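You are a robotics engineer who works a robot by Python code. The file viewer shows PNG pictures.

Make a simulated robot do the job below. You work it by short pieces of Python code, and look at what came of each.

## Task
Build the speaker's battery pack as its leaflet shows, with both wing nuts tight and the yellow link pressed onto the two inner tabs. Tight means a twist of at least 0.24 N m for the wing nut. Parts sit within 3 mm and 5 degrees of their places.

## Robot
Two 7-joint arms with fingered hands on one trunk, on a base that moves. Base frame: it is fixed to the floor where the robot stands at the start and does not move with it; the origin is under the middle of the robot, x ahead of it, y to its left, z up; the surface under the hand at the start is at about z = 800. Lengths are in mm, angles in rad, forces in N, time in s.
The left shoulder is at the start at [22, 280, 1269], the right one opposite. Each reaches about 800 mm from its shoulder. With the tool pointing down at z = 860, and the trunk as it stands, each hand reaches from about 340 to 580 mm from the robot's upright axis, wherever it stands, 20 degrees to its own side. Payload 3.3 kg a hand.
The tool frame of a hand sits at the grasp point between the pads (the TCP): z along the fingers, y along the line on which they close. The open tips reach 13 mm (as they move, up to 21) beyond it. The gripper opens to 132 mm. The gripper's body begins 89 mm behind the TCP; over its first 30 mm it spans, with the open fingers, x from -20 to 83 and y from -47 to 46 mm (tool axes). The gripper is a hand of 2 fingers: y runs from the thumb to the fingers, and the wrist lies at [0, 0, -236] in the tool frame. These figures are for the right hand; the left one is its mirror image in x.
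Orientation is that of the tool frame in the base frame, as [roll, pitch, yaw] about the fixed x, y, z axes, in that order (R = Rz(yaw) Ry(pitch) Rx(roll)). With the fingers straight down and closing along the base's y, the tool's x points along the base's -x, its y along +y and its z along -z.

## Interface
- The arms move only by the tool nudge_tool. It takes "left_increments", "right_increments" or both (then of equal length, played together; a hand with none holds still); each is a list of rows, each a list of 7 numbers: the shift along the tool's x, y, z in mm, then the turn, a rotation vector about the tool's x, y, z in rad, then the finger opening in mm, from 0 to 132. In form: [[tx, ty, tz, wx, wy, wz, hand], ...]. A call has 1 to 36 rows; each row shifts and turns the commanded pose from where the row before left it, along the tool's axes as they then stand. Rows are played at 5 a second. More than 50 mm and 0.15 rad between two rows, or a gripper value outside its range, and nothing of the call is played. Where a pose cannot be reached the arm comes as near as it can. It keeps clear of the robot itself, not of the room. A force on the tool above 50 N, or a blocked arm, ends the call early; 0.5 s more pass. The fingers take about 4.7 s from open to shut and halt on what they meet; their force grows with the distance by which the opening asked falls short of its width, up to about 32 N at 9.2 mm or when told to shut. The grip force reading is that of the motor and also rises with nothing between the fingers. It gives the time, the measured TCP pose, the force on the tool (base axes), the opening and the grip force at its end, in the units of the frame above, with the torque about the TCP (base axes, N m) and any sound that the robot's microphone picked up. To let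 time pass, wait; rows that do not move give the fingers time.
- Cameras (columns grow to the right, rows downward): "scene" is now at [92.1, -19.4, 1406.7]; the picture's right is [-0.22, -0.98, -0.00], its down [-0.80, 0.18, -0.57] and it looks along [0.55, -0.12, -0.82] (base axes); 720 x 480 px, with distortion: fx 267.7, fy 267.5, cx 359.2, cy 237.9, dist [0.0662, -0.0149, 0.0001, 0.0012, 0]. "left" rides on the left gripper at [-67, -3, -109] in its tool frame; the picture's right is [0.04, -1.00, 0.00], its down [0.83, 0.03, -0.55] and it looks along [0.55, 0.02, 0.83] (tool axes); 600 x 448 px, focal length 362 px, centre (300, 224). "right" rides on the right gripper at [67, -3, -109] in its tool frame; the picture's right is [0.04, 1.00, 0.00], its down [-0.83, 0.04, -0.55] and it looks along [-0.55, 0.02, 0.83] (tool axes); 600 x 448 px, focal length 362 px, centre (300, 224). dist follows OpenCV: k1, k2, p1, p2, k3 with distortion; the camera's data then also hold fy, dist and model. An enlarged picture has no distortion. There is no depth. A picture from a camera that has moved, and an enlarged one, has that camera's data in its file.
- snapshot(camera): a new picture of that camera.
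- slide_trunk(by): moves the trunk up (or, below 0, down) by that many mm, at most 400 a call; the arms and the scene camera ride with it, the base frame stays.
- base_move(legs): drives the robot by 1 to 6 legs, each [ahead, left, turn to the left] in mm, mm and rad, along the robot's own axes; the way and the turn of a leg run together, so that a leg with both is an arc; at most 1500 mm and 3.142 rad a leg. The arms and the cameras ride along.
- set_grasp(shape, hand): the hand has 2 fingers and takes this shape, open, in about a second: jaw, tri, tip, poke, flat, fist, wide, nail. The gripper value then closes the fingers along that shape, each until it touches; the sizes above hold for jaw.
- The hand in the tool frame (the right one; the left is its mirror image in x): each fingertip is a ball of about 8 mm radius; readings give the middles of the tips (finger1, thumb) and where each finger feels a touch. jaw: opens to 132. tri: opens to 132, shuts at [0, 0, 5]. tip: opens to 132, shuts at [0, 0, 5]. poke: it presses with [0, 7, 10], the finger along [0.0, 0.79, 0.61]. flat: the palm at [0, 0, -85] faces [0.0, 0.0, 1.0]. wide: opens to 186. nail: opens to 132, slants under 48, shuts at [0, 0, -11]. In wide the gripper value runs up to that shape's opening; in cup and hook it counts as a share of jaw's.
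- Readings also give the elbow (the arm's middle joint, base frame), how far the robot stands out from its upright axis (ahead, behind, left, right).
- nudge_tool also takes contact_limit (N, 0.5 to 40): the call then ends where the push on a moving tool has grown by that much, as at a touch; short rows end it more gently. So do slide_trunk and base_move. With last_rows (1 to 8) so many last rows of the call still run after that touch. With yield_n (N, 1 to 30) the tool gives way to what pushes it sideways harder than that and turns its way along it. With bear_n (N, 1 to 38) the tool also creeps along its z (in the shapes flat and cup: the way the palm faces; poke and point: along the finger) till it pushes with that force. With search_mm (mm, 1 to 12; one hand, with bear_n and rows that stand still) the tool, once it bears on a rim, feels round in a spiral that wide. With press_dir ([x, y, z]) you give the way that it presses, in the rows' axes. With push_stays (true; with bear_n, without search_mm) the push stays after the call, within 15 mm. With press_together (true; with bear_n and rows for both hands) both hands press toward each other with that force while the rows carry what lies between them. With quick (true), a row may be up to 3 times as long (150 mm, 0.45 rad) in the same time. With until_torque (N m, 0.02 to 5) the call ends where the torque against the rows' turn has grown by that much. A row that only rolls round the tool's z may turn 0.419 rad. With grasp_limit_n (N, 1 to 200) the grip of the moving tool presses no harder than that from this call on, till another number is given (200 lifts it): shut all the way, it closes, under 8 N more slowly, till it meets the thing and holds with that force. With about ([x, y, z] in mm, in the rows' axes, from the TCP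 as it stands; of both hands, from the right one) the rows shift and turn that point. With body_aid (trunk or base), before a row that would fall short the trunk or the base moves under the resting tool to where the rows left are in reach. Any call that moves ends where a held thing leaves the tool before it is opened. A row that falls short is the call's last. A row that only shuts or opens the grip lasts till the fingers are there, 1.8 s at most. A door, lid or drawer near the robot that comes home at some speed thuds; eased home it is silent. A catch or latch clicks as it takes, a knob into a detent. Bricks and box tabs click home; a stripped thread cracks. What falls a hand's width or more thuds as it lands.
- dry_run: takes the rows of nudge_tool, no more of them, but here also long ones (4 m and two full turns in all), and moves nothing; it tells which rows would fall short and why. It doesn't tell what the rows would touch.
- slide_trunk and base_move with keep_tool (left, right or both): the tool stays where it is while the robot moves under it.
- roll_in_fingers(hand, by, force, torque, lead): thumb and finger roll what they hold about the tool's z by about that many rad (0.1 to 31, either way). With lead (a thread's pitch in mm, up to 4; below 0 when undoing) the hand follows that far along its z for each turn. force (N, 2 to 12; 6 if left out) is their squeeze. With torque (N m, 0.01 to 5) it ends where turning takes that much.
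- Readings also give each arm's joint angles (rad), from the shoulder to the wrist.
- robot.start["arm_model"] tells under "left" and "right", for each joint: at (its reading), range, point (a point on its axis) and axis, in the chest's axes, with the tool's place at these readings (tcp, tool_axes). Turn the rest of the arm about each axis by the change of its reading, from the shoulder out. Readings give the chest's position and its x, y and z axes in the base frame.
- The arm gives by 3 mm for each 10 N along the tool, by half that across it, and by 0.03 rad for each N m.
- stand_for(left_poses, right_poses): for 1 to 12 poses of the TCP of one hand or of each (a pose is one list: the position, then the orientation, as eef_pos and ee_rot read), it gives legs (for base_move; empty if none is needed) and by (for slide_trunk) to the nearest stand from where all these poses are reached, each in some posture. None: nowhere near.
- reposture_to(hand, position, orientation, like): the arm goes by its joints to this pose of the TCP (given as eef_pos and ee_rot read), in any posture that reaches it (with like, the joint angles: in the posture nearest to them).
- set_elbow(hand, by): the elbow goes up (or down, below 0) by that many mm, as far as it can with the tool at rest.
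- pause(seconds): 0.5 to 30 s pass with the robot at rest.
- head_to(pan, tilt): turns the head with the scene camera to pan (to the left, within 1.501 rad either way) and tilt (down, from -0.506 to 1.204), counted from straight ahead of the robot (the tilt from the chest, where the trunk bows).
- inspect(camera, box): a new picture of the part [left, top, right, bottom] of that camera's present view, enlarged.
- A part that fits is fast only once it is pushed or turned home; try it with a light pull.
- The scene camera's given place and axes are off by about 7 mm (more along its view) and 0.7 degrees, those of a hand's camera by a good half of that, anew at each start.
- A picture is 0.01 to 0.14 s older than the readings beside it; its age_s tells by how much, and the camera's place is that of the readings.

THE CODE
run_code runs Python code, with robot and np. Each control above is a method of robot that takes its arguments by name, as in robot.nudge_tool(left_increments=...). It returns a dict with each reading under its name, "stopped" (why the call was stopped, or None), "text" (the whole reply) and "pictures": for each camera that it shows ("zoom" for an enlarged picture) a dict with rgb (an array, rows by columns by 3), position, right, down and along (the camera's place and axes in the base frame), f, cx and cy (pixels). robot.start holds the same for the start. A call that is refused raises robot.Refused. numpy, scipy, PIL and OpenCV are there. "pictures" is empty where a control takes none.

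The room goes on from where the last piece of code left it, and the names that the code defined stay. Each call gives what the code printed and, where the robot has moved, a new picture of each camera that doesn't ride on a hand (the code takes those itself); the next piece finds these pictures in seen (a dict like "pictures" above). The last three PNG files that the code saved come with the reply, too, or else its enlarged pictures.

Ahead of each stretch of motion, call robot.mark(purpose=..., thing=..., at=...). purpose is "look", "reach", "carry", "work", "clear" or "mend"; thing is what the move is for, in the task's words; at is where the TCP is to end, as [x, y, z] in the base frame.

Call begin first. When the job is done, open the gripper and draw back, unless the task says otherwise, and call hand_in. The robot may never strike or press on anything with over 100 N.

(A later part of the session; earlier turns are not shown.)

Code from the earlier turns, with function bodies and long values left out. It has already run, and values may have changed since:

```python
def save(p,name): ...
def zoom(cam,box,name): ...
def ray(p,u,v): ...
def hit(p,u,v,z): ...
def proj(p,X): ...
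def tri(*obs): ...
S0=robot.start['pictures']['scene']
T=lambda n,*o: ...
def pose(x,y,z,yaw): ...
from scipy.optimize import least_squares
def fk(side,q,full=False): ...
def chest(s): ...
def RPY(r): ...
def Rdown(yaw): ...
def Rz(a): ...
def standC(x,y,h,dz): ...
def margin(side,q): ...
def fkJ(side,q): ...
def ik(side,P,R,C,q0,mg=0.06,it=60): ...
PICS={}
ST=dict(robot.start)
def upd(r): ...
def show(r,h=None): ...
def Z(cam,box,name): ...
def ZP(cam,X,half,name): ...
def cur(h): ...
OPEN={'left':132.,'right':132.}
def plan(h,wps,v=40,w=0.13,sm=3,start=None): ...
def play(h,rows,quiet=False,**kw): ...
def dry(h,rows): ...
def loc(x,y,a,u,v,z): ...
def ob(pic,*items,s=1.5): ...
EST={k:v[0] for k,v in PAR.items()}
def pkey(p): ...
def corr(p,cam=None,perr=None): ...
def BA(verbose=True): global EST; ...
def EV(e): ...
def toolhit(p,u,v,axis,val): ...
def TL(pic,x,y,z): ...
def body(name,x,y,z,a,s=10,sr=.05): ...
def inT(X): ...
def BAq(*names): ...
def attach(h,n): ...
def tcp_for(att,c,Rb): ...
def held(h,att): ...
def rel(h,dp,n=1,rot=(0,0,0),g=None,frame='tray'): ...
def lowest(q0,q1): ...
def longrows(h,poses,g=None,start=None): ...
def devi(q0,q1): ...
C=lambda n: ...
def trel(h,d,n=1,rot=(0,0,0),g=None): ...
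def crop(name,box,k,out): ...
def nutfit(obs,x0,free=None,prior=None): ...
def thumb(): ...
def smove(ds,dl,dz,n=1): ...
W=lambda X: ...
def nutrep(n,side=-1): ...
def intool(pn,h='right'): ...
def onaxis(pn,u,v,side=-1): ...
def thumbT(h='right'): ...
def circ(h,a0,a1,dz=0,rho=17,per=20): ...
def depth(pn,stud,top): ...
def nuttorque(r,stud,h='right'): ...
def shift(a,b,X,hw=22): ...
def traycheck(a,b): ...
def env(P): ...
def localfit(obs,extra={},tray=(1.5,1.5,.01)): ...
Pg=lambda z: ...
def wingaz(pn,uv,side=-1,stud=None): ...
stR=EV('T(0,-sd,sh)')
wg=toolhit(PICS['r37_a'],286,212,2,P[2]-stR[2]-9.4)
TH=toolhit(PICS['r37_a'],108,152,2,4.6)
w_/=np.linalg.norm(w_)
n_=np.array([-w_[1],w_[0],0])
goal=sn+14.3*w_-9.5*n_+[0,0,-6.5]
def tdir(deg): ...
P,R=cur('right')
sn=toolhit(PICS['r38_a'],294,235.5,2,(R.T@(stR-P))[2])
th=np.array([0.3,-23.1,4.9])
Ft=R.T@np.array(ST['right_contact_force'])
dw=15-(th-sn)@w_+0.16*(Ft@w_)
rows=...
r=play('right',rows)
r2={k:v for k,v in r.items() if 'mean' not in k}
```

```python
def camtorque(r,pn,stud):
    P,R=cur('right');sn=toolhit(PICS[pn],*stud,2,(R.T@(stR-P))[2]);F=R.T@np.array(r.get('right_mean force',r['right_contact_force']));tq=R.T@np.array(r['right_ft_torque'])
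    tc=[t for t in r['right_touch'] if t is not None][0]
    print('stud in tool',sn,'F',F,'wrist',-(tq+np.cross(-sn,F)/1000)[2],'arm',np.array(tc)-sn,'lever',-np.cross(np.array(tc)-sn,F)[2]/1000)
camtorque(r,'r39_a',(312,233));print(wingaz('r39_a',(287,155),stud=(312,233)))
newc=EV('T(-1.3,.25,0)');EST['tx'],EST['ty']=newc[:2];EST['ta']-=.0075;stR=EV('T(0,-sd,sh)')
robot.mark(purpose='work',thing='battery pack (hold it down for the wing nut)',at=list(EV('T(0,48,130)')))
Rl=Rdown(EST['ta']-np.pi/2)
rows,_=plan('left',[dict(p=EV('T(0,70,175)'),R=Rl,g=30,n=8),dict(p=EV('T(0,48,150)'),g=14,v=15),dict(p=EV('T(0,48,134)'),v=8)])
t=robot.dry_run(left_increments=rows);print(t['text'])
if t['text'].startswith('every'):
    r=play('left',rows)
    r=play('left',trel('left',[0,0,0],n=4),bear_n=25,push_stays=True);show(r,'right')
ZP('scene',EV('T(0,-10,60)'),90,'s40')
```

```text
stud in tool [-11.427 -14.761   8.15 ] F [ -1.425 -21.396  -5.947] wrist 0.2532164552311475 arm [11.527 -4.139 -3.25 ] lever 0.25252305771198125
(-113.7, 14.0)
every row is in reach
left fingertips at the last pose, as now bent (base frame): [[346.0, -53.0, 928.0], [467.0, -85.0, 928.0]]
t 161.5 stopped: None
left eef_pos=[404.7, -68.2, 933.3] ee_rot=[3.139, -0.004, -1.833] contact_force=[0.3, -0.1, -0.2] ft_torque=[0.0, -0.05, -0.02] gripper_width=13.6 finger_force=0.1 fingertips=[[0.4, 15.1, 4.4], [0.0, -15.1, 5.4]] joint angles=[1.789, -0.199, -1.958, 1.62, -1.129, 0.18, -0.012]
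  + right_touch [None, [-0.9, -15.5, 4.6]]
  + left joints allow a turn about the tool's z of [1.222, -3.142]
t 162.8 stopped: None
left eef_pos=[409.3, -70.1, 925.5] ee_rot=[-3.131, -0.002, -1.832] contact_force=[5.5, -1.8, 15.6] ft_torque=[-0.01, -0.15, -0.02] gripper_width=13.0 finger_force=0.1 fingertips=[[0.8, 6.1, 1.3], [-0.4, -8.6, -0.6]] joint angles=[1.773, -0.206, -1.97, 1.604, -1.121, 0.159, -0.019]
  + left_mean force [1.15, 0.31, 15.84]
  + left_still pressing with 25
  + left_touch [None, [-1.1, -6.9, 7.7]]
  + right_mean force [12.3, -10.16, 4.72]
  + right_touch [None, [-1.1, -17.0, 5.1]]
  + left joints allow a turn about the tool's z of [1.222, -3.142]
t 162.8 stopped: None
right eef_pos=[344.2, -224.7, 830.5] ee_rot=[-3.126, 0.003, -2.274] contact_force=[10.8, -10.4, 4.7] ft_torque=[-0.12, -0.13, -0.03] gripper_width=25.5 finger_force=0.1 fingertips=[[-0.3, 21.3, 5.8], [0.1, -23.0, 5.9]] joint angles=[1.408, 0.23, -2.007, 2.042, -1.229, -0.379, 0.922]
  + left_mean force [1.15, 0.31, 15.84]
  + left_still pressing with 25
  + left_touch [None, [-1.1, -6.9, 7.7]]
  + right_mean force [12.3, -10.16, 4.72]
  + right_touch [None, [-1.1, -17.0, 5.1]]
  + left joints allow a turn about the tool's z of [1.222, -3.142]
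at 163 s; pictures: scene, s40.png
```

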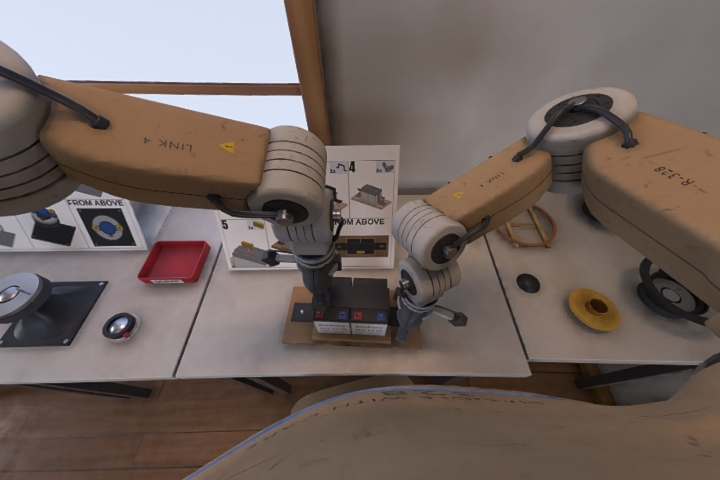

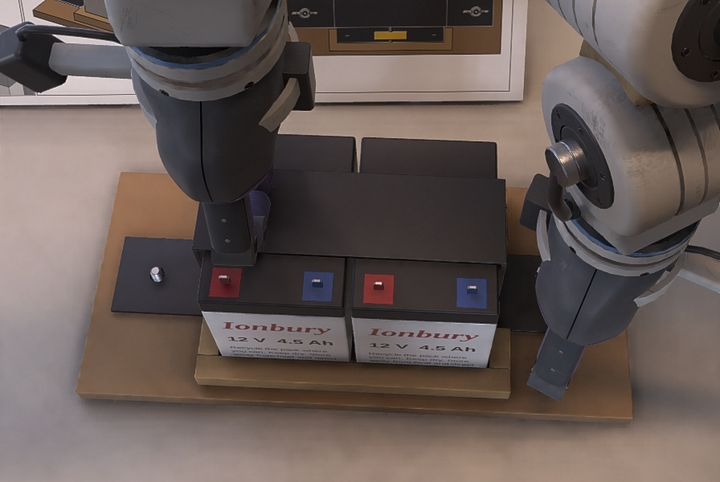

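```python
ZP('right',stR+[0,0,3],70,'r40_a');Z('right',None,'R40');ZP('scene',EV('T(0,-40,20)'),75,'s40b')
```

```text
at 163 s; pictures: r40_a.png, R40.png, s40b.png
```

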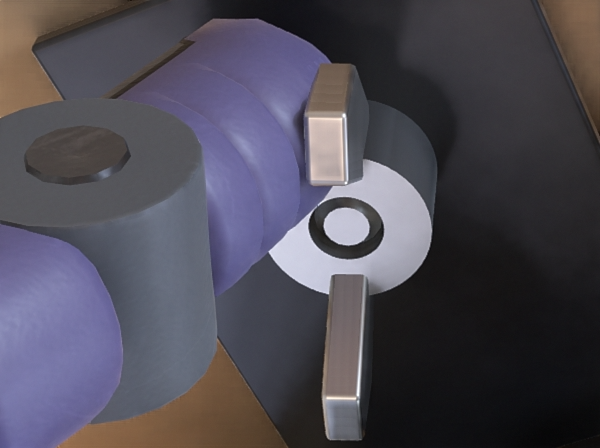

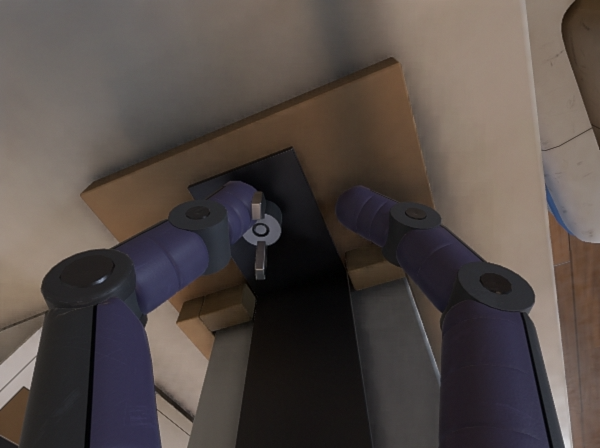

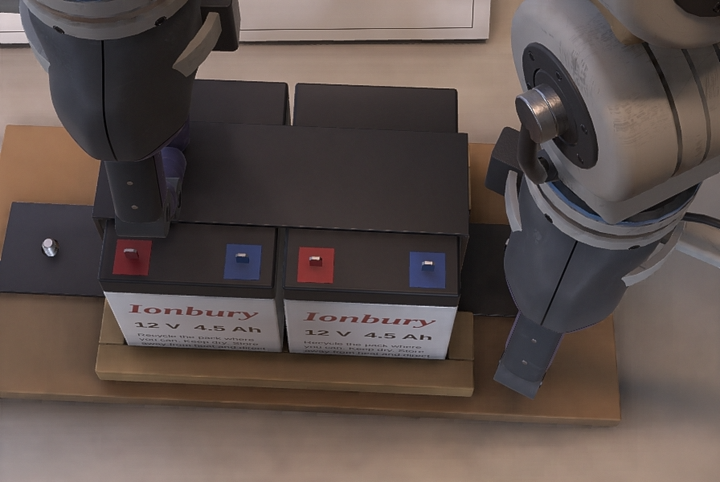

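```python
localfit([('r40_a','T(0,-sd,sh)',346,227,1.5),('R40','T(-bw,-bl,bh)',401,63,1),('R40','T(bw,-bl,bh)',80,194,1),('s40b','T(0,sd,sh)',47,242.5,1.2),('s40b','PB(1,tu,-tv,th)',242,256.5,1.2),('s40b','PB(2,tu,-tv,th)',428,263.5,1.2),('s40b','T(-bw,-bl,bh)',620,419,1.2)],tray=(4,4,.03))
stR=EV('T(0,-sd,sh)');print(wingaz('r40_a',(327,149),stud=(346,227)))
rows=trel('right',[.8,-8,-3],n=2)+trel('right',[2.4,0,0],n=1)+trel('right',[0,5,.5],n=2)+trel('right',[-.6,10,2.5],n=6)+trel('right',[0,0,0],n=4)
r=play('right',rows);show(r,'left');print(nuttorque(r,stR))
ZP('right',stR+[0,0,3],70,'r41_a');Z('right',None,'R41');ZP('scene',EV('T(0,-40,20)'),75,'s41');traycheck('s40b','s41')
```

```text
{'tx': 392.273, 'ty': -114.572, 'ta': -0.275} res [[0.7, -1.3], [-0.7, 0.5], [-0.7, 1.9], [0.4, 0.1], [-1.8, -0.9], [0.5, -0.1], [0.5, 0.9]]
(-113.4, 13.9)
t 166.3 stopped: None
right eef_pos=[341.8, -224.1, 830.7] ee_rot=[-3.119, 0.008, -2.273] contact_force=[19.4, -11.4, 7.2] ft_torque=[-0.17, -0.2, 0.1] gripper_width=26.2 finger_force=0.0 fingertips=[[-0.3, 21.3, 5.8], [0.1, -24.9, 4.9]] joint angles=[1.403, 0.218, -2.005, 2.053, -1.241, -0.393, 0.946]
  + left_mean force [-1.38, 0.1, 24.02]
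  + left_still pressing with 25
  + left_touch [[-0.9, 17.7, 15.5], [-1.9, -21.9, 14.4]]
  + right_mean force [17.28, -10.15, 7.0]
  + right_touch [None, [0.5, -18.2, 4.9]]
  + right joints allow a turn about the tool's z of [2.094, -4.014]
t 166.3 stopped: None
left eef_pos=[406.8, -70.7, 930.2] ee_rot=[3.141, -0.005, -1.833] contact_force=[-0.6, 0.8, 27.4] ft_torque=[0.05, 0.01, -0.01] gripper_width=17.2 finger_force=0.1 fingertips=[[-0.5, 18.7, 6.0], [-0.1, -18.9, 5.2]] joint angles=[1.782, -0.204, -1.962, 1.606, -1.127, 0.178, -0.021]
  + left_mean force [-1.38, 0.1, 24.02]
  + left_still pressing with 25
  + left_touch [[-0.9, 17.7, 15.5], [-1.9, -21.9, 14.4]]
  + right_mean force [17.28, -10.15, 7.0]
  + right_touch [None, [0.5, -18.2, 4.9]]
  + right joints allow a turn about the tool's z of [2.094, -4.014]
{'F': array([ 17.28, -10.15,   7.  ]), 'wrist': 0.272, 'arm': array([ -2.311, -11.957,   3.698]), 'lever': 0.244}
leaflet corner [ 0.25 -0.11] 0.99
leaflet mid [3.09 0.12] 0.98
tab R [-0.24 -0.08] 0.99
rail R [-0.25 -0.08] 0.95
rail L [-0.09 -0.01] 0.97
stud L [ 0.01 -0.19] 0.99
at 166 s; pictures: scene, r41_a.png, R41.png, s41.png
```

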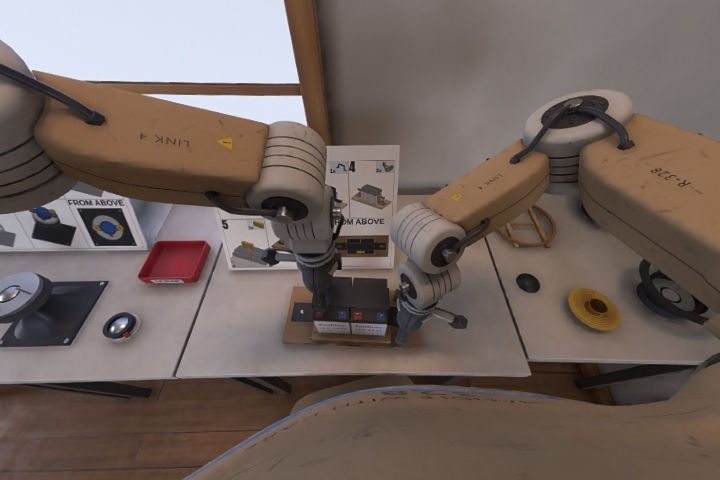

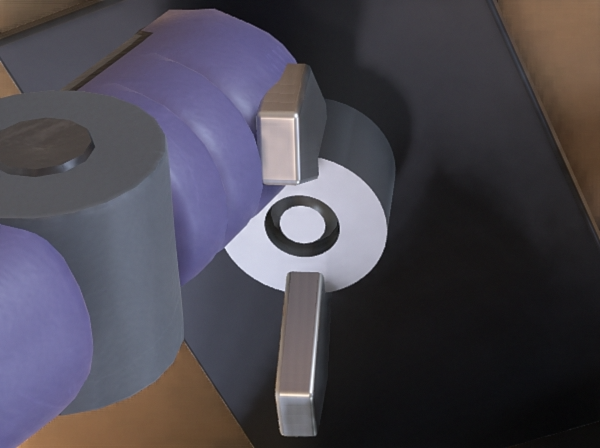

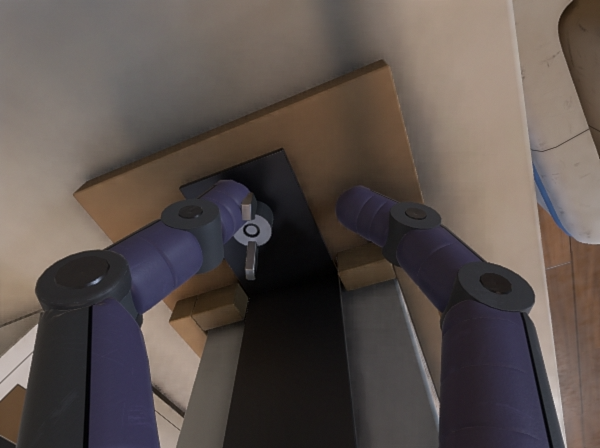

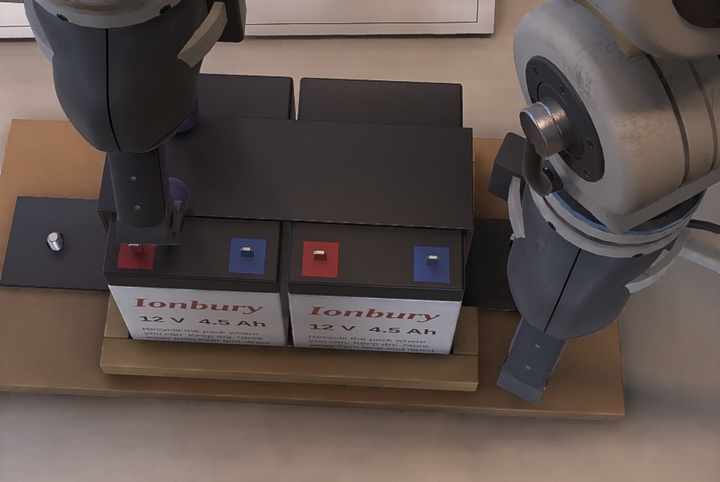

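```python
camtorque({k:v for k,v in r.items() if 'mean' not in k},'r41_a',(302,224));print(wingaz('r41_a',(279,148),stud=(302,224)))
rows=trel('right',[-.8,4.5,0],n=4)+trel('right',[0,0,0],n=4)
r=play('right',rows);show(r,'left');print(nuttorque(r,stR))
ZP('right',stR+[0,0,3],70,'r42_a');ZP('scene',EV('T(0,-40,20)'),75,'s42');traycheck('s40b','s42')
```

```text
stud in tool [-11.163 -14.718   8.627] F [ -3.885 -22.33   -6.666] wrist 0.2941848012669861 arm [11.663 -3.482 -3.727] lever 0.2739720536989941
(-113.8, 13.9)
t 168.4 stopped: None
right eef_pos=[338.6, -222.2, 830.5] ee_rot=[-3.112, 0.006, -2.273] contact_force=[23.2, -17.5, 6.7] ft_torque=[-0.19, -0.23, 0.04] gripper_width=26.1 finger_force=0.1 fingertips=[[-0.3, 21.3, 5.8], [0.2, -23.9, 4.6]] joint angles=[1.403, 0.204, -2.005, 2.054, -1.255, -0.396, 0.967]
  + left_mean force [-2.26, 0.47, 23.13]
  + left_still pressing with 25
  + left_touch [[-0.7, 11.3, 13.2], [-0.5, -15.0, 12.8]]
  + right_mean force [23.71, -17.85, 7.13]
  + right_touch [None, [-0.2, -19.1, 5.2]]
  + right joints allow a turn about the tool's z of [2.094, -4.014]
t 168.4 stopped: None
left eef_pos=[406.2, -69.2, 929.8] ee_rot=[3.14, -0.005, -1.833] contact_force=[-2.5, 1.6, 22.5] ft_torque=[0.03, -0.04, 0.0] gripper_width=14.5 finger_force=0.0 fingertips=[[0.7, 13.2, 3.3], [-0.2, -13.7, 3.6]] joint angles=[1.778, -0.201, -1.962, 1.613, -1.127, 0.173, -0.017]
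  + left_mean force [-2.26, 0.47, 23.13]
  + left_still pressing with 25
  + left_touch [[-0.7, 11.3, 13.2], [-0.5, -15.0, 12.8]]
  + right_mean force [23.71, -17.85, 7.13]
  + right_touch [None, [-0.2, -19.1, 5.2]]
  + right joints allow a turn about the tool's z of [2.094, -4.014]
{'F': array([ 23.71, -17.85,   7.13]), 'wrist': 0.363, 'arm': array([ -4.765, -10.758,   3.358]), 'lever': 0.349}
leaflet corner [ 0.12 -0.  ] 0.99
leaflet mid [-0.01  0.32] 0.99
tab R [-0.72  0.23] 0.98
rail R [-0.86  0.28] 0.95
rail L [-0.27  0.23] 0.97
stud L [-0.  0.] 0.99
at 168 s; pictures: scene, r42_a.png, s42.png
```

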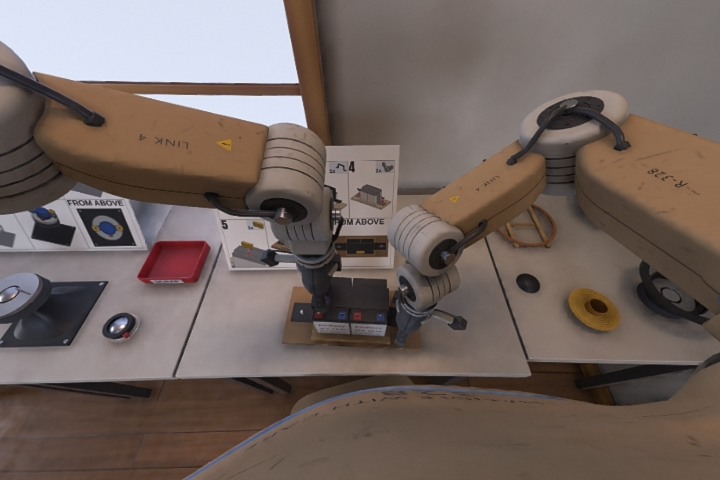

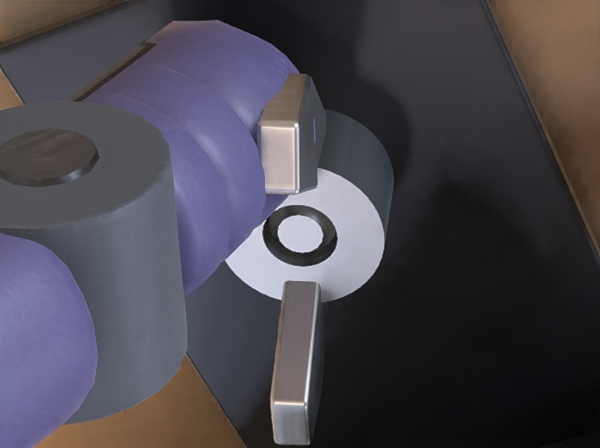

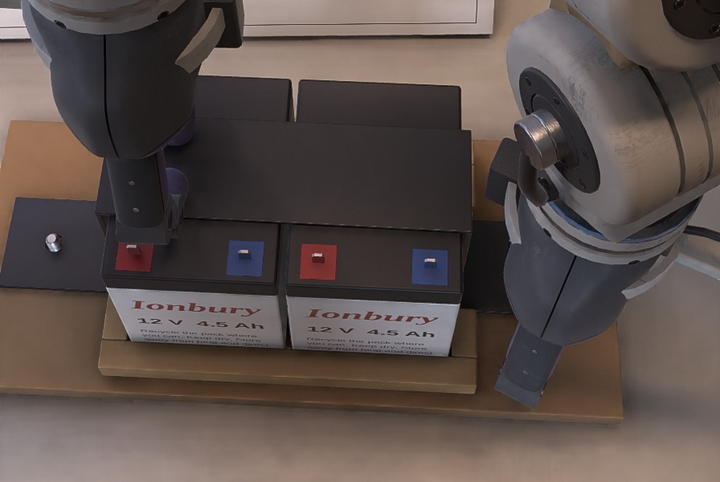

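```python
camtorque(r,'r42_a',(300,234));print(wingaz('r42_a',(281,157),stud=(300,234)))
P,R=cur('right')
robot.mark(purpose='clear',thing='near wing nut',at=[440,-330,960])
rows=trel('right',[0,-12,-3.5],n=2);Pc=P+R@np.array([0,-7,-1.5])
rr,_=plan('right',[dict(p=Pc+[0,-3,35],v=20),dict(p=[440,-330,945],R=Rdown(-2.1))],start=(Pc,R),sm=2)
rows+=rr
Pl,Rl=cur('left')
lr,_=plan('left',[dict(p=Pl+[0,4,40],v=15),dict(p=[400,170,1010])],sm=2)
lr=trel('left',[0,0,0],n=2)+lr
n=max(len(rows),len(lr));rows+=[[0,0,0,0,0,0,26.]]*(n-len(rows));lr+=[[0,0,0,0,0,0,14.]]*(n-len(lr))
r=upd(robot.nudge_tool(right_increments=rows,left_increments=lr));show(r)
Z('scene',[290,272,420,359],'s43');Z('scene',None,'S43');Z('right',None,'R43')
nw=np.array([.978,-.208,0])
def wallhit(pn,u,v):
    o,dd=ray(C(pn),u,v);return np.array([o@nw,o[2]]),np.array([dd@nw,dd[2]])
S0['cam']='scene';PICS['S0']=S0
(o1,d1),(o2,d2)=wallhit('S0',200,65),wallhit('S1',200,86.5)
tt=np.linalg.solve(np.stack([d1,-d2],1),o2-o1);print('mullion',o1+tt[0]*d1,'nut2',EV('W(n2x,n2y,0)')@nw,'table far edge',hit(C('R4'),120,150,799)@nw)
```

```text
stud in tool [-13.005 -18.822   8.624] F [ -1.73  -29.828  -6.24 ] wrist 0.39702458216983966 arm [12.805 -0.278 -3.424] lever 0.38243531157373345
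(-115.6, 14.0)
t 172.2 stopped: None
left eef_pos=[398.4, 170.9, 1004.3] ee_rot=[3.14, -0.005, -1.833] contact_force=[-1.0, -0.3, -0.5] ft_torque=[0.0, 0.03, -0.03] gripper_width=14.7 finger_force=0.0 fingertips=[[0.7, 15.1, 5.4], [0.0, -16.1, 5.2]] joint angles=[2.03, 0.642, -1.986, 2.267, -1.236, 0.185, -0.25]
right eef_pos=[437.7, -326.9, 939.0] ee_rot=[3.115, 0.009, -2.104] contact_force=[0.0, 0.9, 0.5] ft_torque=[-0.01, 0.01, -0.02] gripper_width=24.5 finger_force=0.1 fingertips=[[-0.3, 21.3, 5.8], [-0.6, -20.6, 5.2]] joint angles=[1.798, 0.63, -2.0, 1.995, -1.211, 0.059, 0.298]
  + left joints allow a turn about the tool's z of [2.793, -3.142]
  + right joints allow a turn about the tool's z of [2.793, -3.316]
mullion [ 845.005 1102.119] nut2 752.8169199189758 table far edge 791.6451559063106
at 172 s; pictures: scene, s43.png, S43.png, R43.png
```

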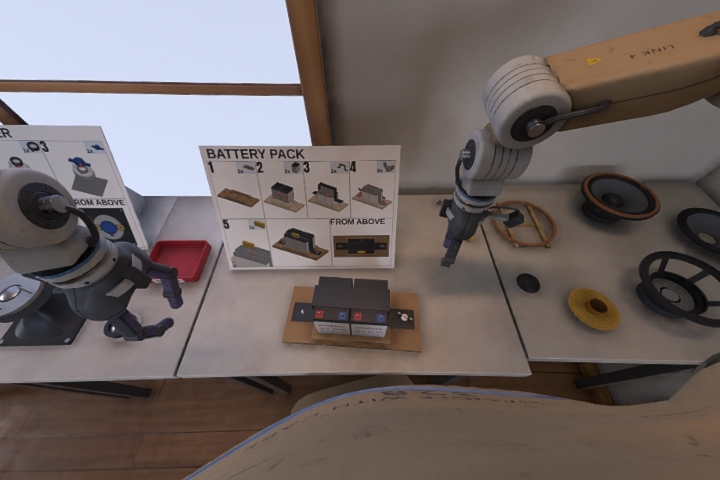

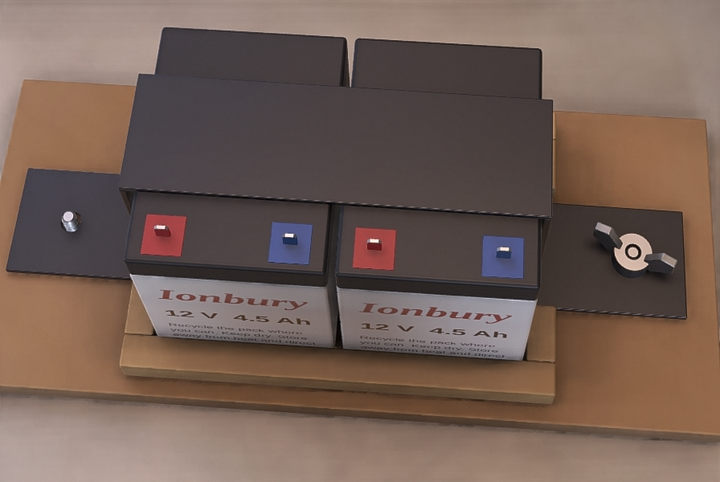

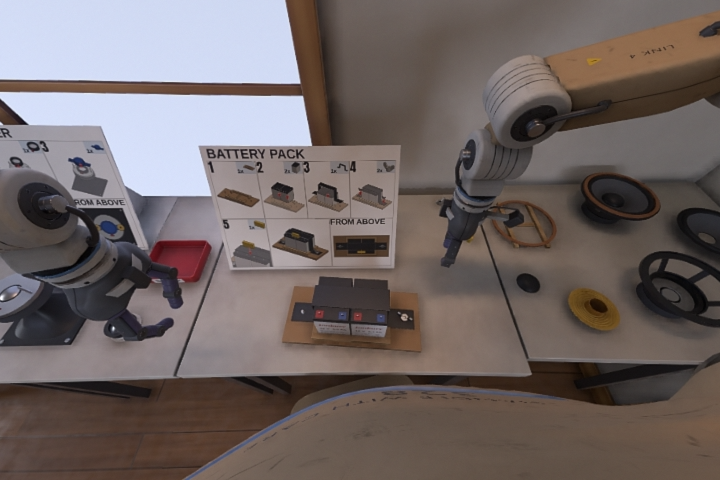

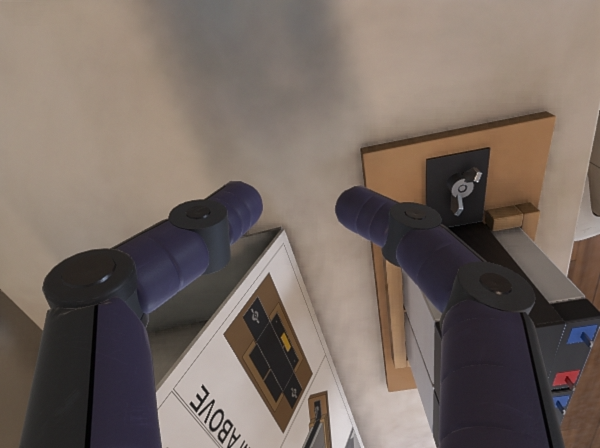

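```python
localfit([('s43','T(0,sd,sh)',67.5,216,1.2),('s43','T(0,-sd,sh)',633,252,1.2),('s43','PB(1,tu,tv,th)',161,228,1.5),('s43','PB(2,tu,-tv,th)',504,250,1.5),('s43','T(bw,bl,bh)',23,80,1.5),('s43','T(bw,-bl,bh)',705,119,1.5),('R43','T(0,-sd,sh)',463,188,.8),('R43','T(-bw,-bl,bh)',555,117,1),('R43','T(bw,-bl,bh)',362,154,1)],tray=(4,4,.03))
print(wingaz('s43',(666,259),stud=(633,252)),wingaz('s43',(604,228),stud=(633,252)))
crop('R4',(40,200,190,448),3,'a.png');Z('scene',[255,40,375,120],'s44')
```

```text
{'tx': 389.472, 'ty': -113.36, 'ta': -0.295} res [[0.3, 0.5], [-0.0, -0.0], [-1.9, -0.1], [1.0, -0.4], [0.3, -0.7], [0.2, 0.2], [-1.3, 0.1], [0.8, -0.7], [0.7, 0.7]]
(-114.5, 12.8) (65.5, 13.8)
at 172 s; pictures: a.png, s44.png
```

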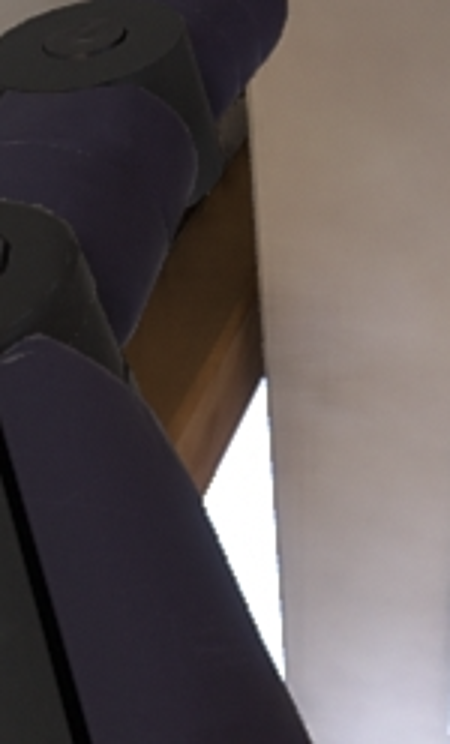

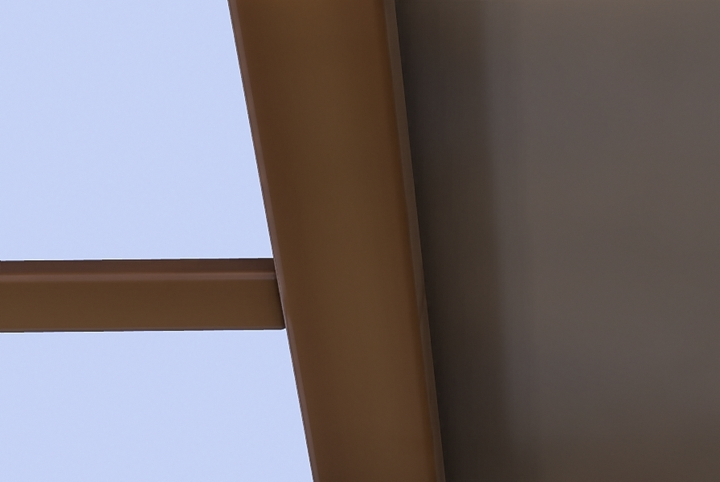

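```python
def vline(a,b):
    (o1,d1),(o2,d2)=ray(C(a[0]),*a[1:]),ray(C(b[0]),*b[1:]);t=np.linalg.solve(np.stack([d1[:2],-d2[:2]],1),(o2-o1)[:2]);X=o1+t[0]*d1;return X[:2].round(),round(X@nw)
print('post/wall',vline(('s44',420,240),('R4',40+230/3,200+160/3)),'post front',vline(('s44',410,240),('R4',40+215/3,200+365/3)),vline(('s44',272,240),('R4',40+235/3,200+435/3)))
n2=EV('W(n2x,n2y,0)');ta=EST['ta'];LKc=np.array([540,-480.5,799]);Cn=chest(ST);b0=np.array([92.9,-77.6,0])
def standN(dx,dy,h): return (Rz(h)@(Cn[0]-b0)+b0+[dx,dy,0],Rz(h)@Cn[1])
for st in [(0,0,.35),(0,0,.45),(0,0,.55),(0,0,.62)]:
    Cc=standN(*st);print(st)
    for n,P_,yw,j7 in [('n2',n2+[0,0,-3],-1.585,-.8),('sL',EV('T(0,sd,14)'),ta+np.pi/2,-2.5),('twirl',EV('T(-62,sd,32)'),ta+np.pi/2,-2.5),('twirl',EV('T(-55,sd+15,32)'),ta+np.pi/2,-2.5),('over',EV('T(-30,20,170)'),ta+np.pi/2+.5,-2.5),('link',LKc+[0,0,18],-.748,-1.),('lp',EV('T(-35,0,130)'),ta-np.pi/2,1)]:
        q,e=ik('right',P_,Rdown(yw),Cc,np.r_[1.5,.1,-2.05,1.6,-1.15,0,j7],mg=.05);print('  ',n,q.round(2),round(e,1),(Cc[1]@fkJ('right',q)[3][3]+Cc[0]).round())
```

```text
post/wall (array([ 822., -152.]), 836) post front (array([ 789., -145.]), 802) (array([802., -98.]), 804)
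(0, 0, 0.35)
   n2 [ 1.29  0.64 -2.29  0.48 -0.83  0.61 -1.03] 0.1 [ 478. -397. 1184.]
   sL [ 1.43 -0.12 -2.07  1.35 -1.07 -0.05 -2.57] 0.0 [ 451. -176. 1216.]
   twirl [ 1.44 -0.22 -2.01  1.47 -1.15 -0.1  -2.37] 0.0 [ 435. -152. 1222.]
   twirl [ 1.44 -0.25 -2.02  1.37 -1.14 -0.05 -2.42] 0.1 [ 430. -145. 1223.]
   over [ 1.82  0.13 -1.82  2.19 -1.25  0.07 -2.52] 0.0 [ 479. -240. 1336.]
   link [ 1.58  1.26 -2.28  1.56 -0.85  0.01 -1.75] 0.0 [ 403. -547. 1254.]
   lp [ 1.71  0.13 -1.9   2.23 -1.24 -0.08  1.14] 0.2 [ 485. -240. 1302.]
(0, 0, 0.45)
   n2 [ 1.35  0.91 -2.22  0.81 -0.81  0.42 -0.99] 0.1 [ 495. -430. 1211.]
   sL [ 1.43 -0.   -2.06  1.49 -1.08 -0.11 -2.46] 0.1 [ 479. -169. 1216.]
   twirl [ 1.44 -0.12 -2.    1.59 -1.16 -0.15 -2.26] 0.0 [ 459. -139. 1220.]
   twirl [ 1.45 -0.14 -2.01  1.5  -1.15 -0.11 -2.32] 0.0 [ 456. -134. 1222.]
   over [ 1.82  0.2  -1.82  2.31 -1.26  0.04 -2.39] 0.0 [ 502. -221. 1335.]
   link [ 1.6   1.46 -2.3   1.64 -0.86 -0.04 -1.78] 0.1 [ 407. -551. 1255.]
   lp [ 1.71  0.19 -1.91  2.34 -1.25 -0.12  1.28] 0.0 [ 506. -217. 1300.]
(0, 0, 0.55)
   n2 [ 1.36  1.12 -2.23  1.   -0.77  0.34 -0.95] 0.1 [ 507. -444. 1224.]
   sL [ 1.43  0.11 -2.05  1.62 -1.08 -0.17 -2.36] 0.0 [ 504. -158. 1216.]
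   twirl [ 1.44 -0.03 -2.    1.7  -1.17 -0.2  -2.15] 0.0 [ 482. -124. 1219.]
   twirl [ 1.44 -0.04 -2.    1.63 -1.15 -0.16 -2.21] 0.0 [ 480. -120. 1221.]
   over [ 1.82  0.27 -1.83  2.42 -1.27  0.01 -2.24] 0.0 [ 522. -197. 1335.]
   link [ 1.61  1.65 -2.31  1.7  -0.87 -0.08 -1.83] 0.1 [ 406. -551. 1254.]
   lp [ 1.7   0.25 -1.92  2.45 -1.27 -0.17  1.43] 0.0 [ 525. -189. 1298.]
(0, 0, 0.62)
   n2 [ 1.38  1.25 -2.27  1.09 -0.72  0.31 -0.93] 0.1 [ 514. -447. 1233.]
   sL [ 1.43  0.19 -2.05  1.71 -1.08 -0.22 -2.3 ] 0.1 [ 521. -148. 1216.]
   twirl [ 1.43  0.04 -2.    1.78 -1.17 -0.23 -2.07] 0.0 [ 496. -111. 1217.]
   twirl [ 1.44  0.03 -2.    1.71 -1.16 -0.2  -2.13] 0.0 [ 495. -109. 1220.]
   over [ 2.27  0.04 -2.38  2.46 -0.58 -0.02 -2.19] 5.0 [ 460. -143. 1441.]
   link [ 1.6   1.79 -2.29  1.73 -0.87 -0.1  -1.87] 0.3 [ 405. -549. 1254.]
   lp [ 2.15 -0.08 -2.52  2.46 -0.49 -0.2   1.46] 8.2 [ 455. -107. 1408.]
at 172 s; pictures: none, as the robot has not moved
```

```python
m1=hit(C('S43'),5,86,1102);m2=hit(C('S43'),295,90,1102);print('mullion normal coords',m1@nw,m2@nw,np.linalg.norm(m1-m2))
print('knuckles',toolhit(PICS['R31'],38,283,0,12),toolhit(PICS['R31'],553,303,0,12))
print('cam body',tri((intool('s26'),700,205),(intool('s11'),566,55)),tri((intool('s26'),672,253),(intool('s11'),527,95)))
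def armw(st,h='right'):
    Cc=chest(st);p,r_,J,pts=fkJ(h,st[h+'_joint angles']);off=np.array(st[h+'_eef_pos'])-(Cc[1]@p+Cc[0])
    return pts@Cc[1].T+Cc[0]+off,(Cc[1]@J[3:]/300).T
for pn,uv in(('s22',(481,32)),('s27',(388,62)),('s42',(524,137))):
    pts,ax=armw(PICS[pn]['st']);s=least_squares(lambda t:proj(C(pn),pts[5]+t[0]*ax[5])[0]-uv,[50.]);print('cap along J6',s.x,s.fun,ax[5])
Cc=standN(0,0,.45);q,e=ik('right',n2+[0,0,-3],Rdown(-1.3),Cc,np.r_[1.4,.9,-2.1,.8,-.95,.4,-1.2],mg=.05);p,r_,J,pts=fkJ('right',q);print(q,'J6 axis.n',(Cc[1]@J[3:,5]/300)@nw)
```

```text
mullion normal coords 844.0723373182816 833.8143198618424 633.1773048527499
knuckles [ 12.    -55.399 -49.284] [ 12.     56.052 -51.483]
cam body (array([  82.987,   -0.928, -132.735]), [3.3, 3.3]) (array([  82.49 ,   -1.145, -100.967]), [0.2, 0.2])
cap along J6 [32.032] [1.053 3.794] [-0.039  0.999 -0.007]
cap along J6 [43.462] [3.92  8.075] [-0.238  0.971 -0.003]
cap along J6 [43.297] [4.544 8.442] [-0.26   0.965 -0.025]
[ 1.321  0.913 -2.153  0.787 -0.852  0.396 -1.319] J6 axis.n 0.7433379828287869
at 172 s; pictures: none, as the robot has not moved
```

```python
robot.mark(purpose='reach',thing='far wing nut',at=list(n2+[0,0,-3]))
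r=upd(robot.base_move(legs=[[0,0,0.45]],keep_tool='right'));show(r);print(r['robot x, y, heading'],r['chest position'])
if r['stopped'] is None:
    r=upd(robot.set_grasp(shape='nail',hand='right'));OPEN['right']=r['right_gripper_width']
    Rn=Rdown(-1.15)
    rows,_=plan('right',[dict(p=n2+[-90,25,85],R=Rn,g=40,n=12),dict(p=n2+[-14,3,38],g=26,v=20)],sm=3)
    t=robot.dry_run(right_increments=rows+[[8,-12,42,0,0,0,26.]]);print(len(rows),t['text'])
    if t['text'].startswith('every'):
        r=play('right',rows)
Z('right',None,'R44');ZP('right',n2+[0,0,10],75,'r44_a')
```

```text
t 176.0 stopped: None
left eef_pos=[282.3, 267.7, 1003.3] ee_rot=[-3.142, -0.004, -1.441] contact_force=[-0.4, 0.3, 0.1] ft_torque=[0.04, -0.01, 0.02] gripper_width=14.7 finger_force=0.0 fingertips=[[0.7, 15.1, 5.4], [0.0, -16.1, 5.2]] joint angles=[2.028, 0.639, -1.986, 2.262, -1.236, 0.187, -0.253]
right eef_pos=[438.6, -326.9, 938.1] ee_rot=[3.113, 0.007, -2.093] contact_force=[0.1, 0.0, -0.3] ft_torque=[-0.02, -0.02, 0.03] gripper_width=24.5 finger_force=0.1 fingertips=[[-0.3, 21.3, 5.8], [-0.6, -20.6, 5.2]] joint angles=[1.904, 1.227, -2.112, 2.475, -1.318, -0.096, 0.546]
  + cut short leg 1
[89.2, -73.5, 0.389] [97.1, -73.9, 1270.5]
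20 every row is in reach
right fingertips at the last pose, as now bent (base frame): [[608.0, -473.0, 791.0], [742.0, -413.0, 792.0]]
t 182.2 stopped: None
right eef_pos=[660.3, -441.5, 839.3] ee_rot=[-3.138, -0.005, -1.15] contact_force=[0.6, 1.0, -0.3] ft_torque=[0.0, 0.04, -0.05] gripper_width=25.3 finger_force=0.0 fingertips=[[-0.1, 21.0, -10.6], [0.3, -22.6, -12.8]] joint angles=[1.508, 0.967, -2.131, 1.033, -0.997, 0.258, -1.443]
  + right joints allow a turn about the tool's z of [4.887, -1.745]
at 182 s; pictures: scene, R44.png, r44_a.png
```

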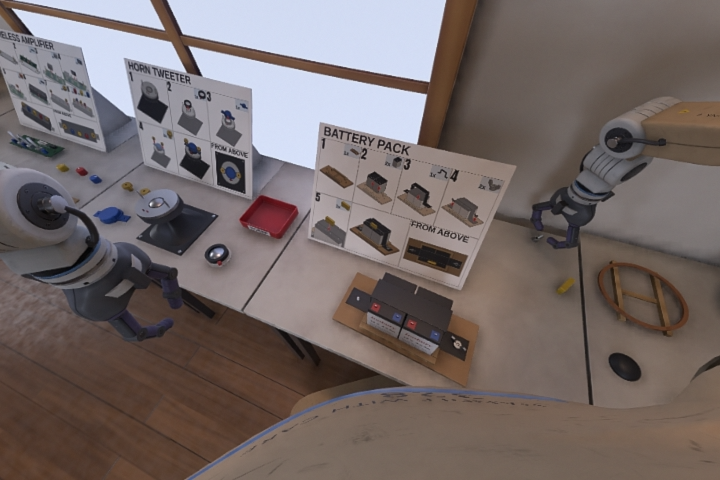

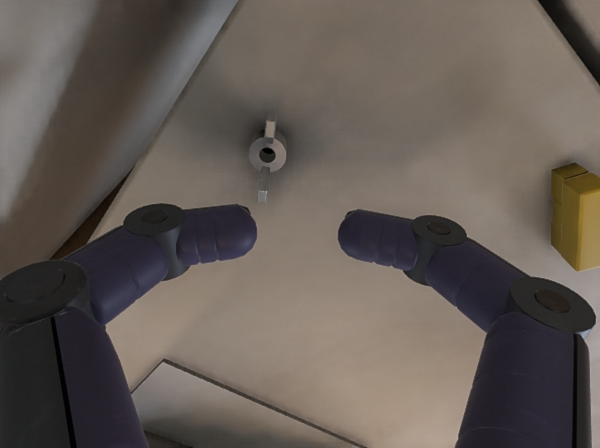

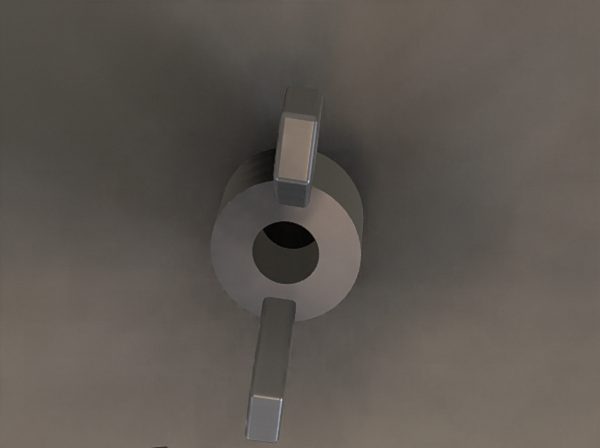

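```python
nt=hit(C('r44_a'),285.5,252.5,EST['zt']+9.9);P,R=cur('right');dn=R.T@(nt-P);print(nt,dn)
print('post/wall',vline(('s44',420,240),('R4',95,212)))
Z('right',[480,150,600,280],'r44_link')
rows=trel('right',[dn[0]-.1,dn[1]-.3,12],n=3)+trel('right',[0,0,dn[2]-12+6.5],n=4)
r=play('right',rows,contact_limit=4);P,R=cur('right');print(R.T@(nt-P))
Z('right',[215,150,385,277],'r45_a');Z('right',None,'R45')
```

```text
[ 675.01  -443.987  808.949] [  8.127 -12.302  30.437]
post/wall (array([ 882., -159.]), 896)
t 184.4 stopped: None
right eef_pos=[675.1, -443.3, 801.7] ee_rot=[3.141, 0.0, -1.148] contact_force=[0.2, 0.9, -0.6] ft_torque=[0.0, 0.01, -0.03] gripper_width=25.3 finger_force=0.0 fingertips=[[-0.1, 21.0, -10.6], [0.3, -22.6, -12.8]] joint angles=[1.358, 0.815, -2.168, 0.735, -0.895, 0.414, -1.485]
  + right joints allow a turn about the tool's z of [4.887, -1.745]
[ 0.59   0.368 -7.248]
at 184 s; pictures: scene, r44_link.png, r45_a.png, R45.png
```

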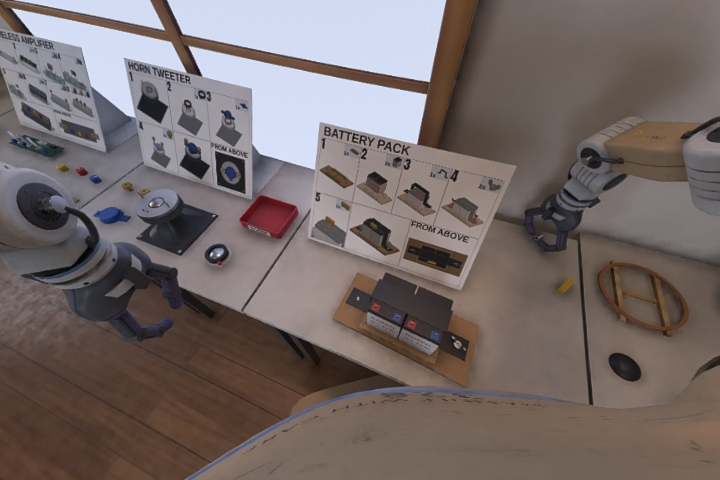

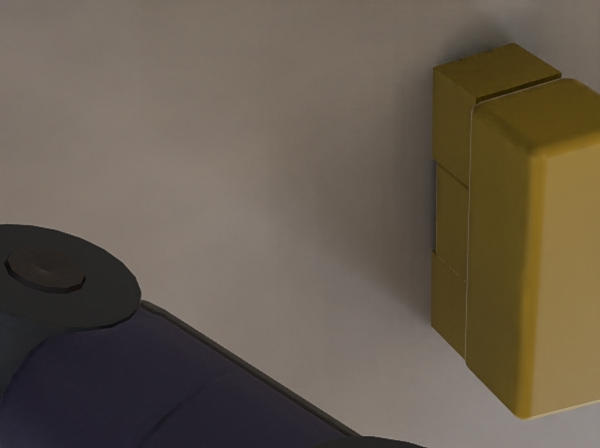

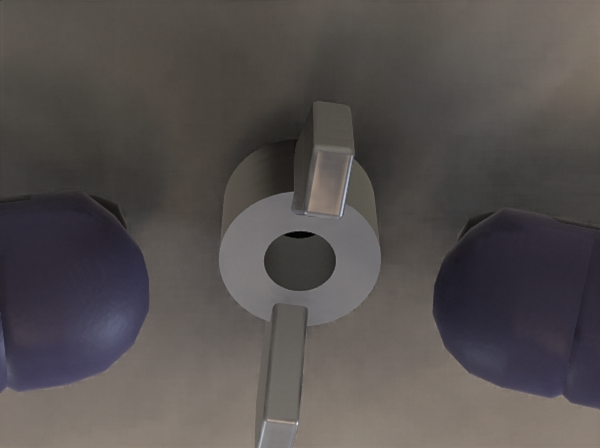

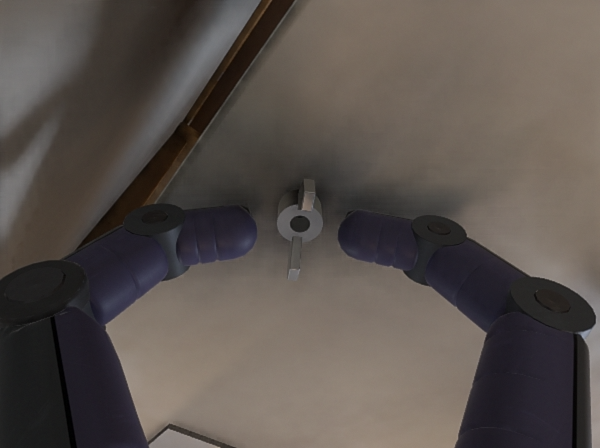

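```python
dn=toolhit(PICS['r45_a'],300,261,2,P[2]-EST['zt']-9.9);print(dn)
r=play('right',trel('right',[dn[0]-.6,.4,2.5]),quiet=True)
r=play('right',trel('right',[0,0,0],n=4),bear_n=3)
Z('right',[215,150,385,277],'r46_a')
if r.get('right_touch') is not None:
    r=play('right',trel('right',[0,0,0],n=2,g=0),bear_n=3,grasp_limit_n=5)
    Z('right',[215,150,385,277],'r46_b')
```

```text
[ 0.731 -0.264 -7.249]
t 186.3 stopped: None
right eef_pos=[675.1, -443.7, 796.4] ee_rot=[-3.14, -0.002, -1.148] contact_force=[1.6, -1.2, 4.0] ft_torque=[0.07, -0.03, -0.02] gripper_width=26.4 finger_force=0.1 fingertips=[[-0.1, 21.0, -10.6], [0.3, -22.6, -12.8]] joint angles=[1.337, 0.803, -2.169, 0.712, -0.88, 0.422, -1.484]
  + left_mean force [0.03, 0.17, 0.03]
  + right_mean force [0.22, -0.1, 1.01]
  + right_touch [[-0.7, 17.7, -3.1], [0.2, -21.2, -3.1]]
  + right joints allow a turn about the tool's z of [4.887, -1.745]
t 188.4 stopped: None
right eef_pos=[675.4, -444.0, 796.0] ee_rot=[3.141, -0.002, -1.148] contact_force=[-0.7, -0.2, 3.0] ft_torque=[0.01, 0.01, -0.02] gripper_width=11.6 finger_force=4.5 fingertips=[[-1.0, 12.0, -11.2], [0.0, -15.1, -12.1]] joint angles=[1.335, 0.798, -2.173, 0.702, -0.878, 0.429, -1.485]
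  + left_mean force [-0.17, 0.12, 0.49]
  + right_mean force [-0.14, 0.0, 3.34]
  + right_touch [[-0.5, 8.3, -8.6], [0.1, -10.6, -10.0]]
  + right joints allow a turn about the tool's z of [4.887, -1.745]
at 188 s; pictures: scene, r46_a.png, r46_b.png
```

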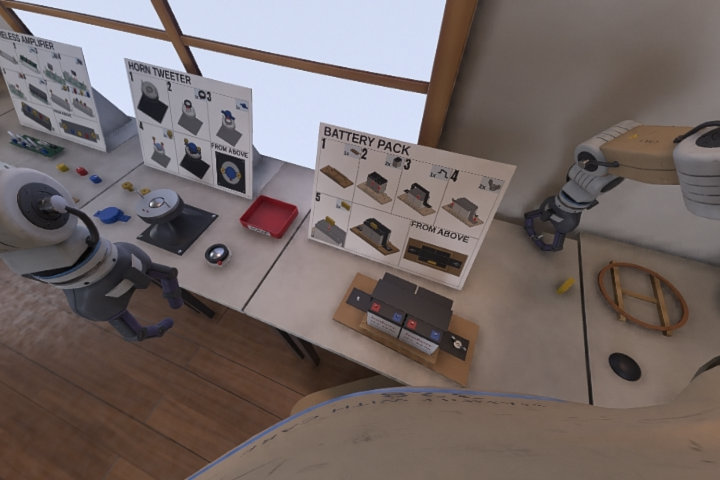

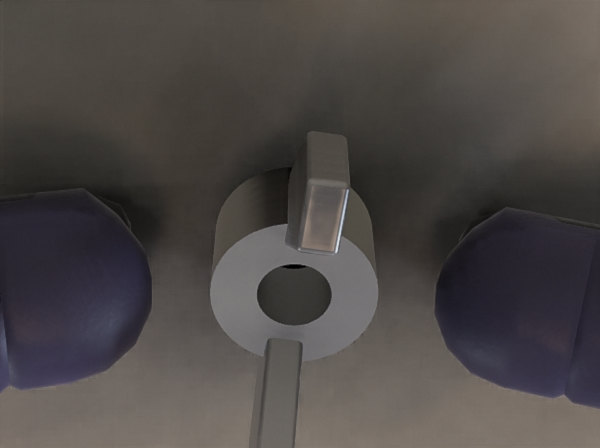

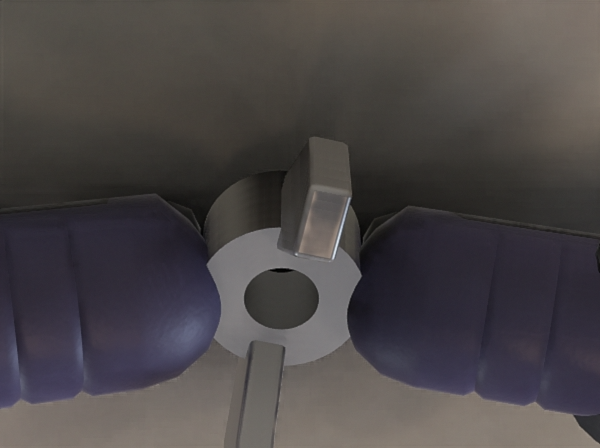

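```python
P,R=cur('right');nt=hit(C('r46_b'),281.5,298.5,EST['zt']+10.2);attN=(R.T@(nt-[0,0,10]-P)+[0,.8,1.5],R.T);print(attN[0])
stL=EV('T(0,sd,sh)');ta=EST['ta']
robot.mark(purpose='carry',thing='far wing nut',at=list(stL-[0,0,10]))
dy=ta+np.pi/2+.3+1.148;W=lambda X,a=dy:dict(zip(('p','R'),tcp_for(attN,X,Rz(a))))
rows,_=plan('right',[dict(p=P+[-2,0,24],v=8),dict(**W([570,-385,915],.6)),dict(**W([480,-265,955],1.3)),dict(**W(EV('T(0,sd+6,150)'))),dict(**W(EV('T(0,sd+3,50)')),v=25),dict(**W(stL+[0,0,7]),v=10)],sm=2,v=34,w=.14)
t=robot.dry_run(right_increments=rows[:35]+[[0,0,14,0,0,0,0.]]);print(len(rows),t['text'])
if t['text'].startswith('every') and len(rows)<=36:
    r=play('right',rows);print(held('right',attN))
Z('right',[235,160,375,305],'r47_a');Z('right',None,'R47');ZP('scene',stL+[0,-20,20],60,'s47');
```

```text
[ 1.861  0.133 -1.745]
31 every row is in reach
right fingertips at the last pose, as now bent (base frame): [[434.0, -4.0, 825.0], [407.0, -4.0, 825.0]]
t 195.0 stopped: None
right eef_pos=[421.7, -0.7, 828.2] ee_rot=[-3.139, -0.006, 1.574] contact_force=[0.3, -0.1, 0.0] ft_torque=[0.04, 0.04, 0.0] gripper_width=11.0 finger_force=5.3 fingertips=[[-1.0, 12.0, -11.2], [0.0, -15.1, -12.1]] joint angles=[1.527, -0.087, -2.115, 1.503, -1.021, -0.023, -2.728]
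  + right_touch [[0.0, 6.3, -11.0], [1.3, -8.6, -11.7]]
  + right joints allow a turn about the tool's z of [5.934, -0.524]
(array([ -2.272, 118.973,  30.907]), array([ 0.007, -0.004,  3.017]))
at 195 s; pictures: scene, r47_a.png, R47.png, s47.png
```

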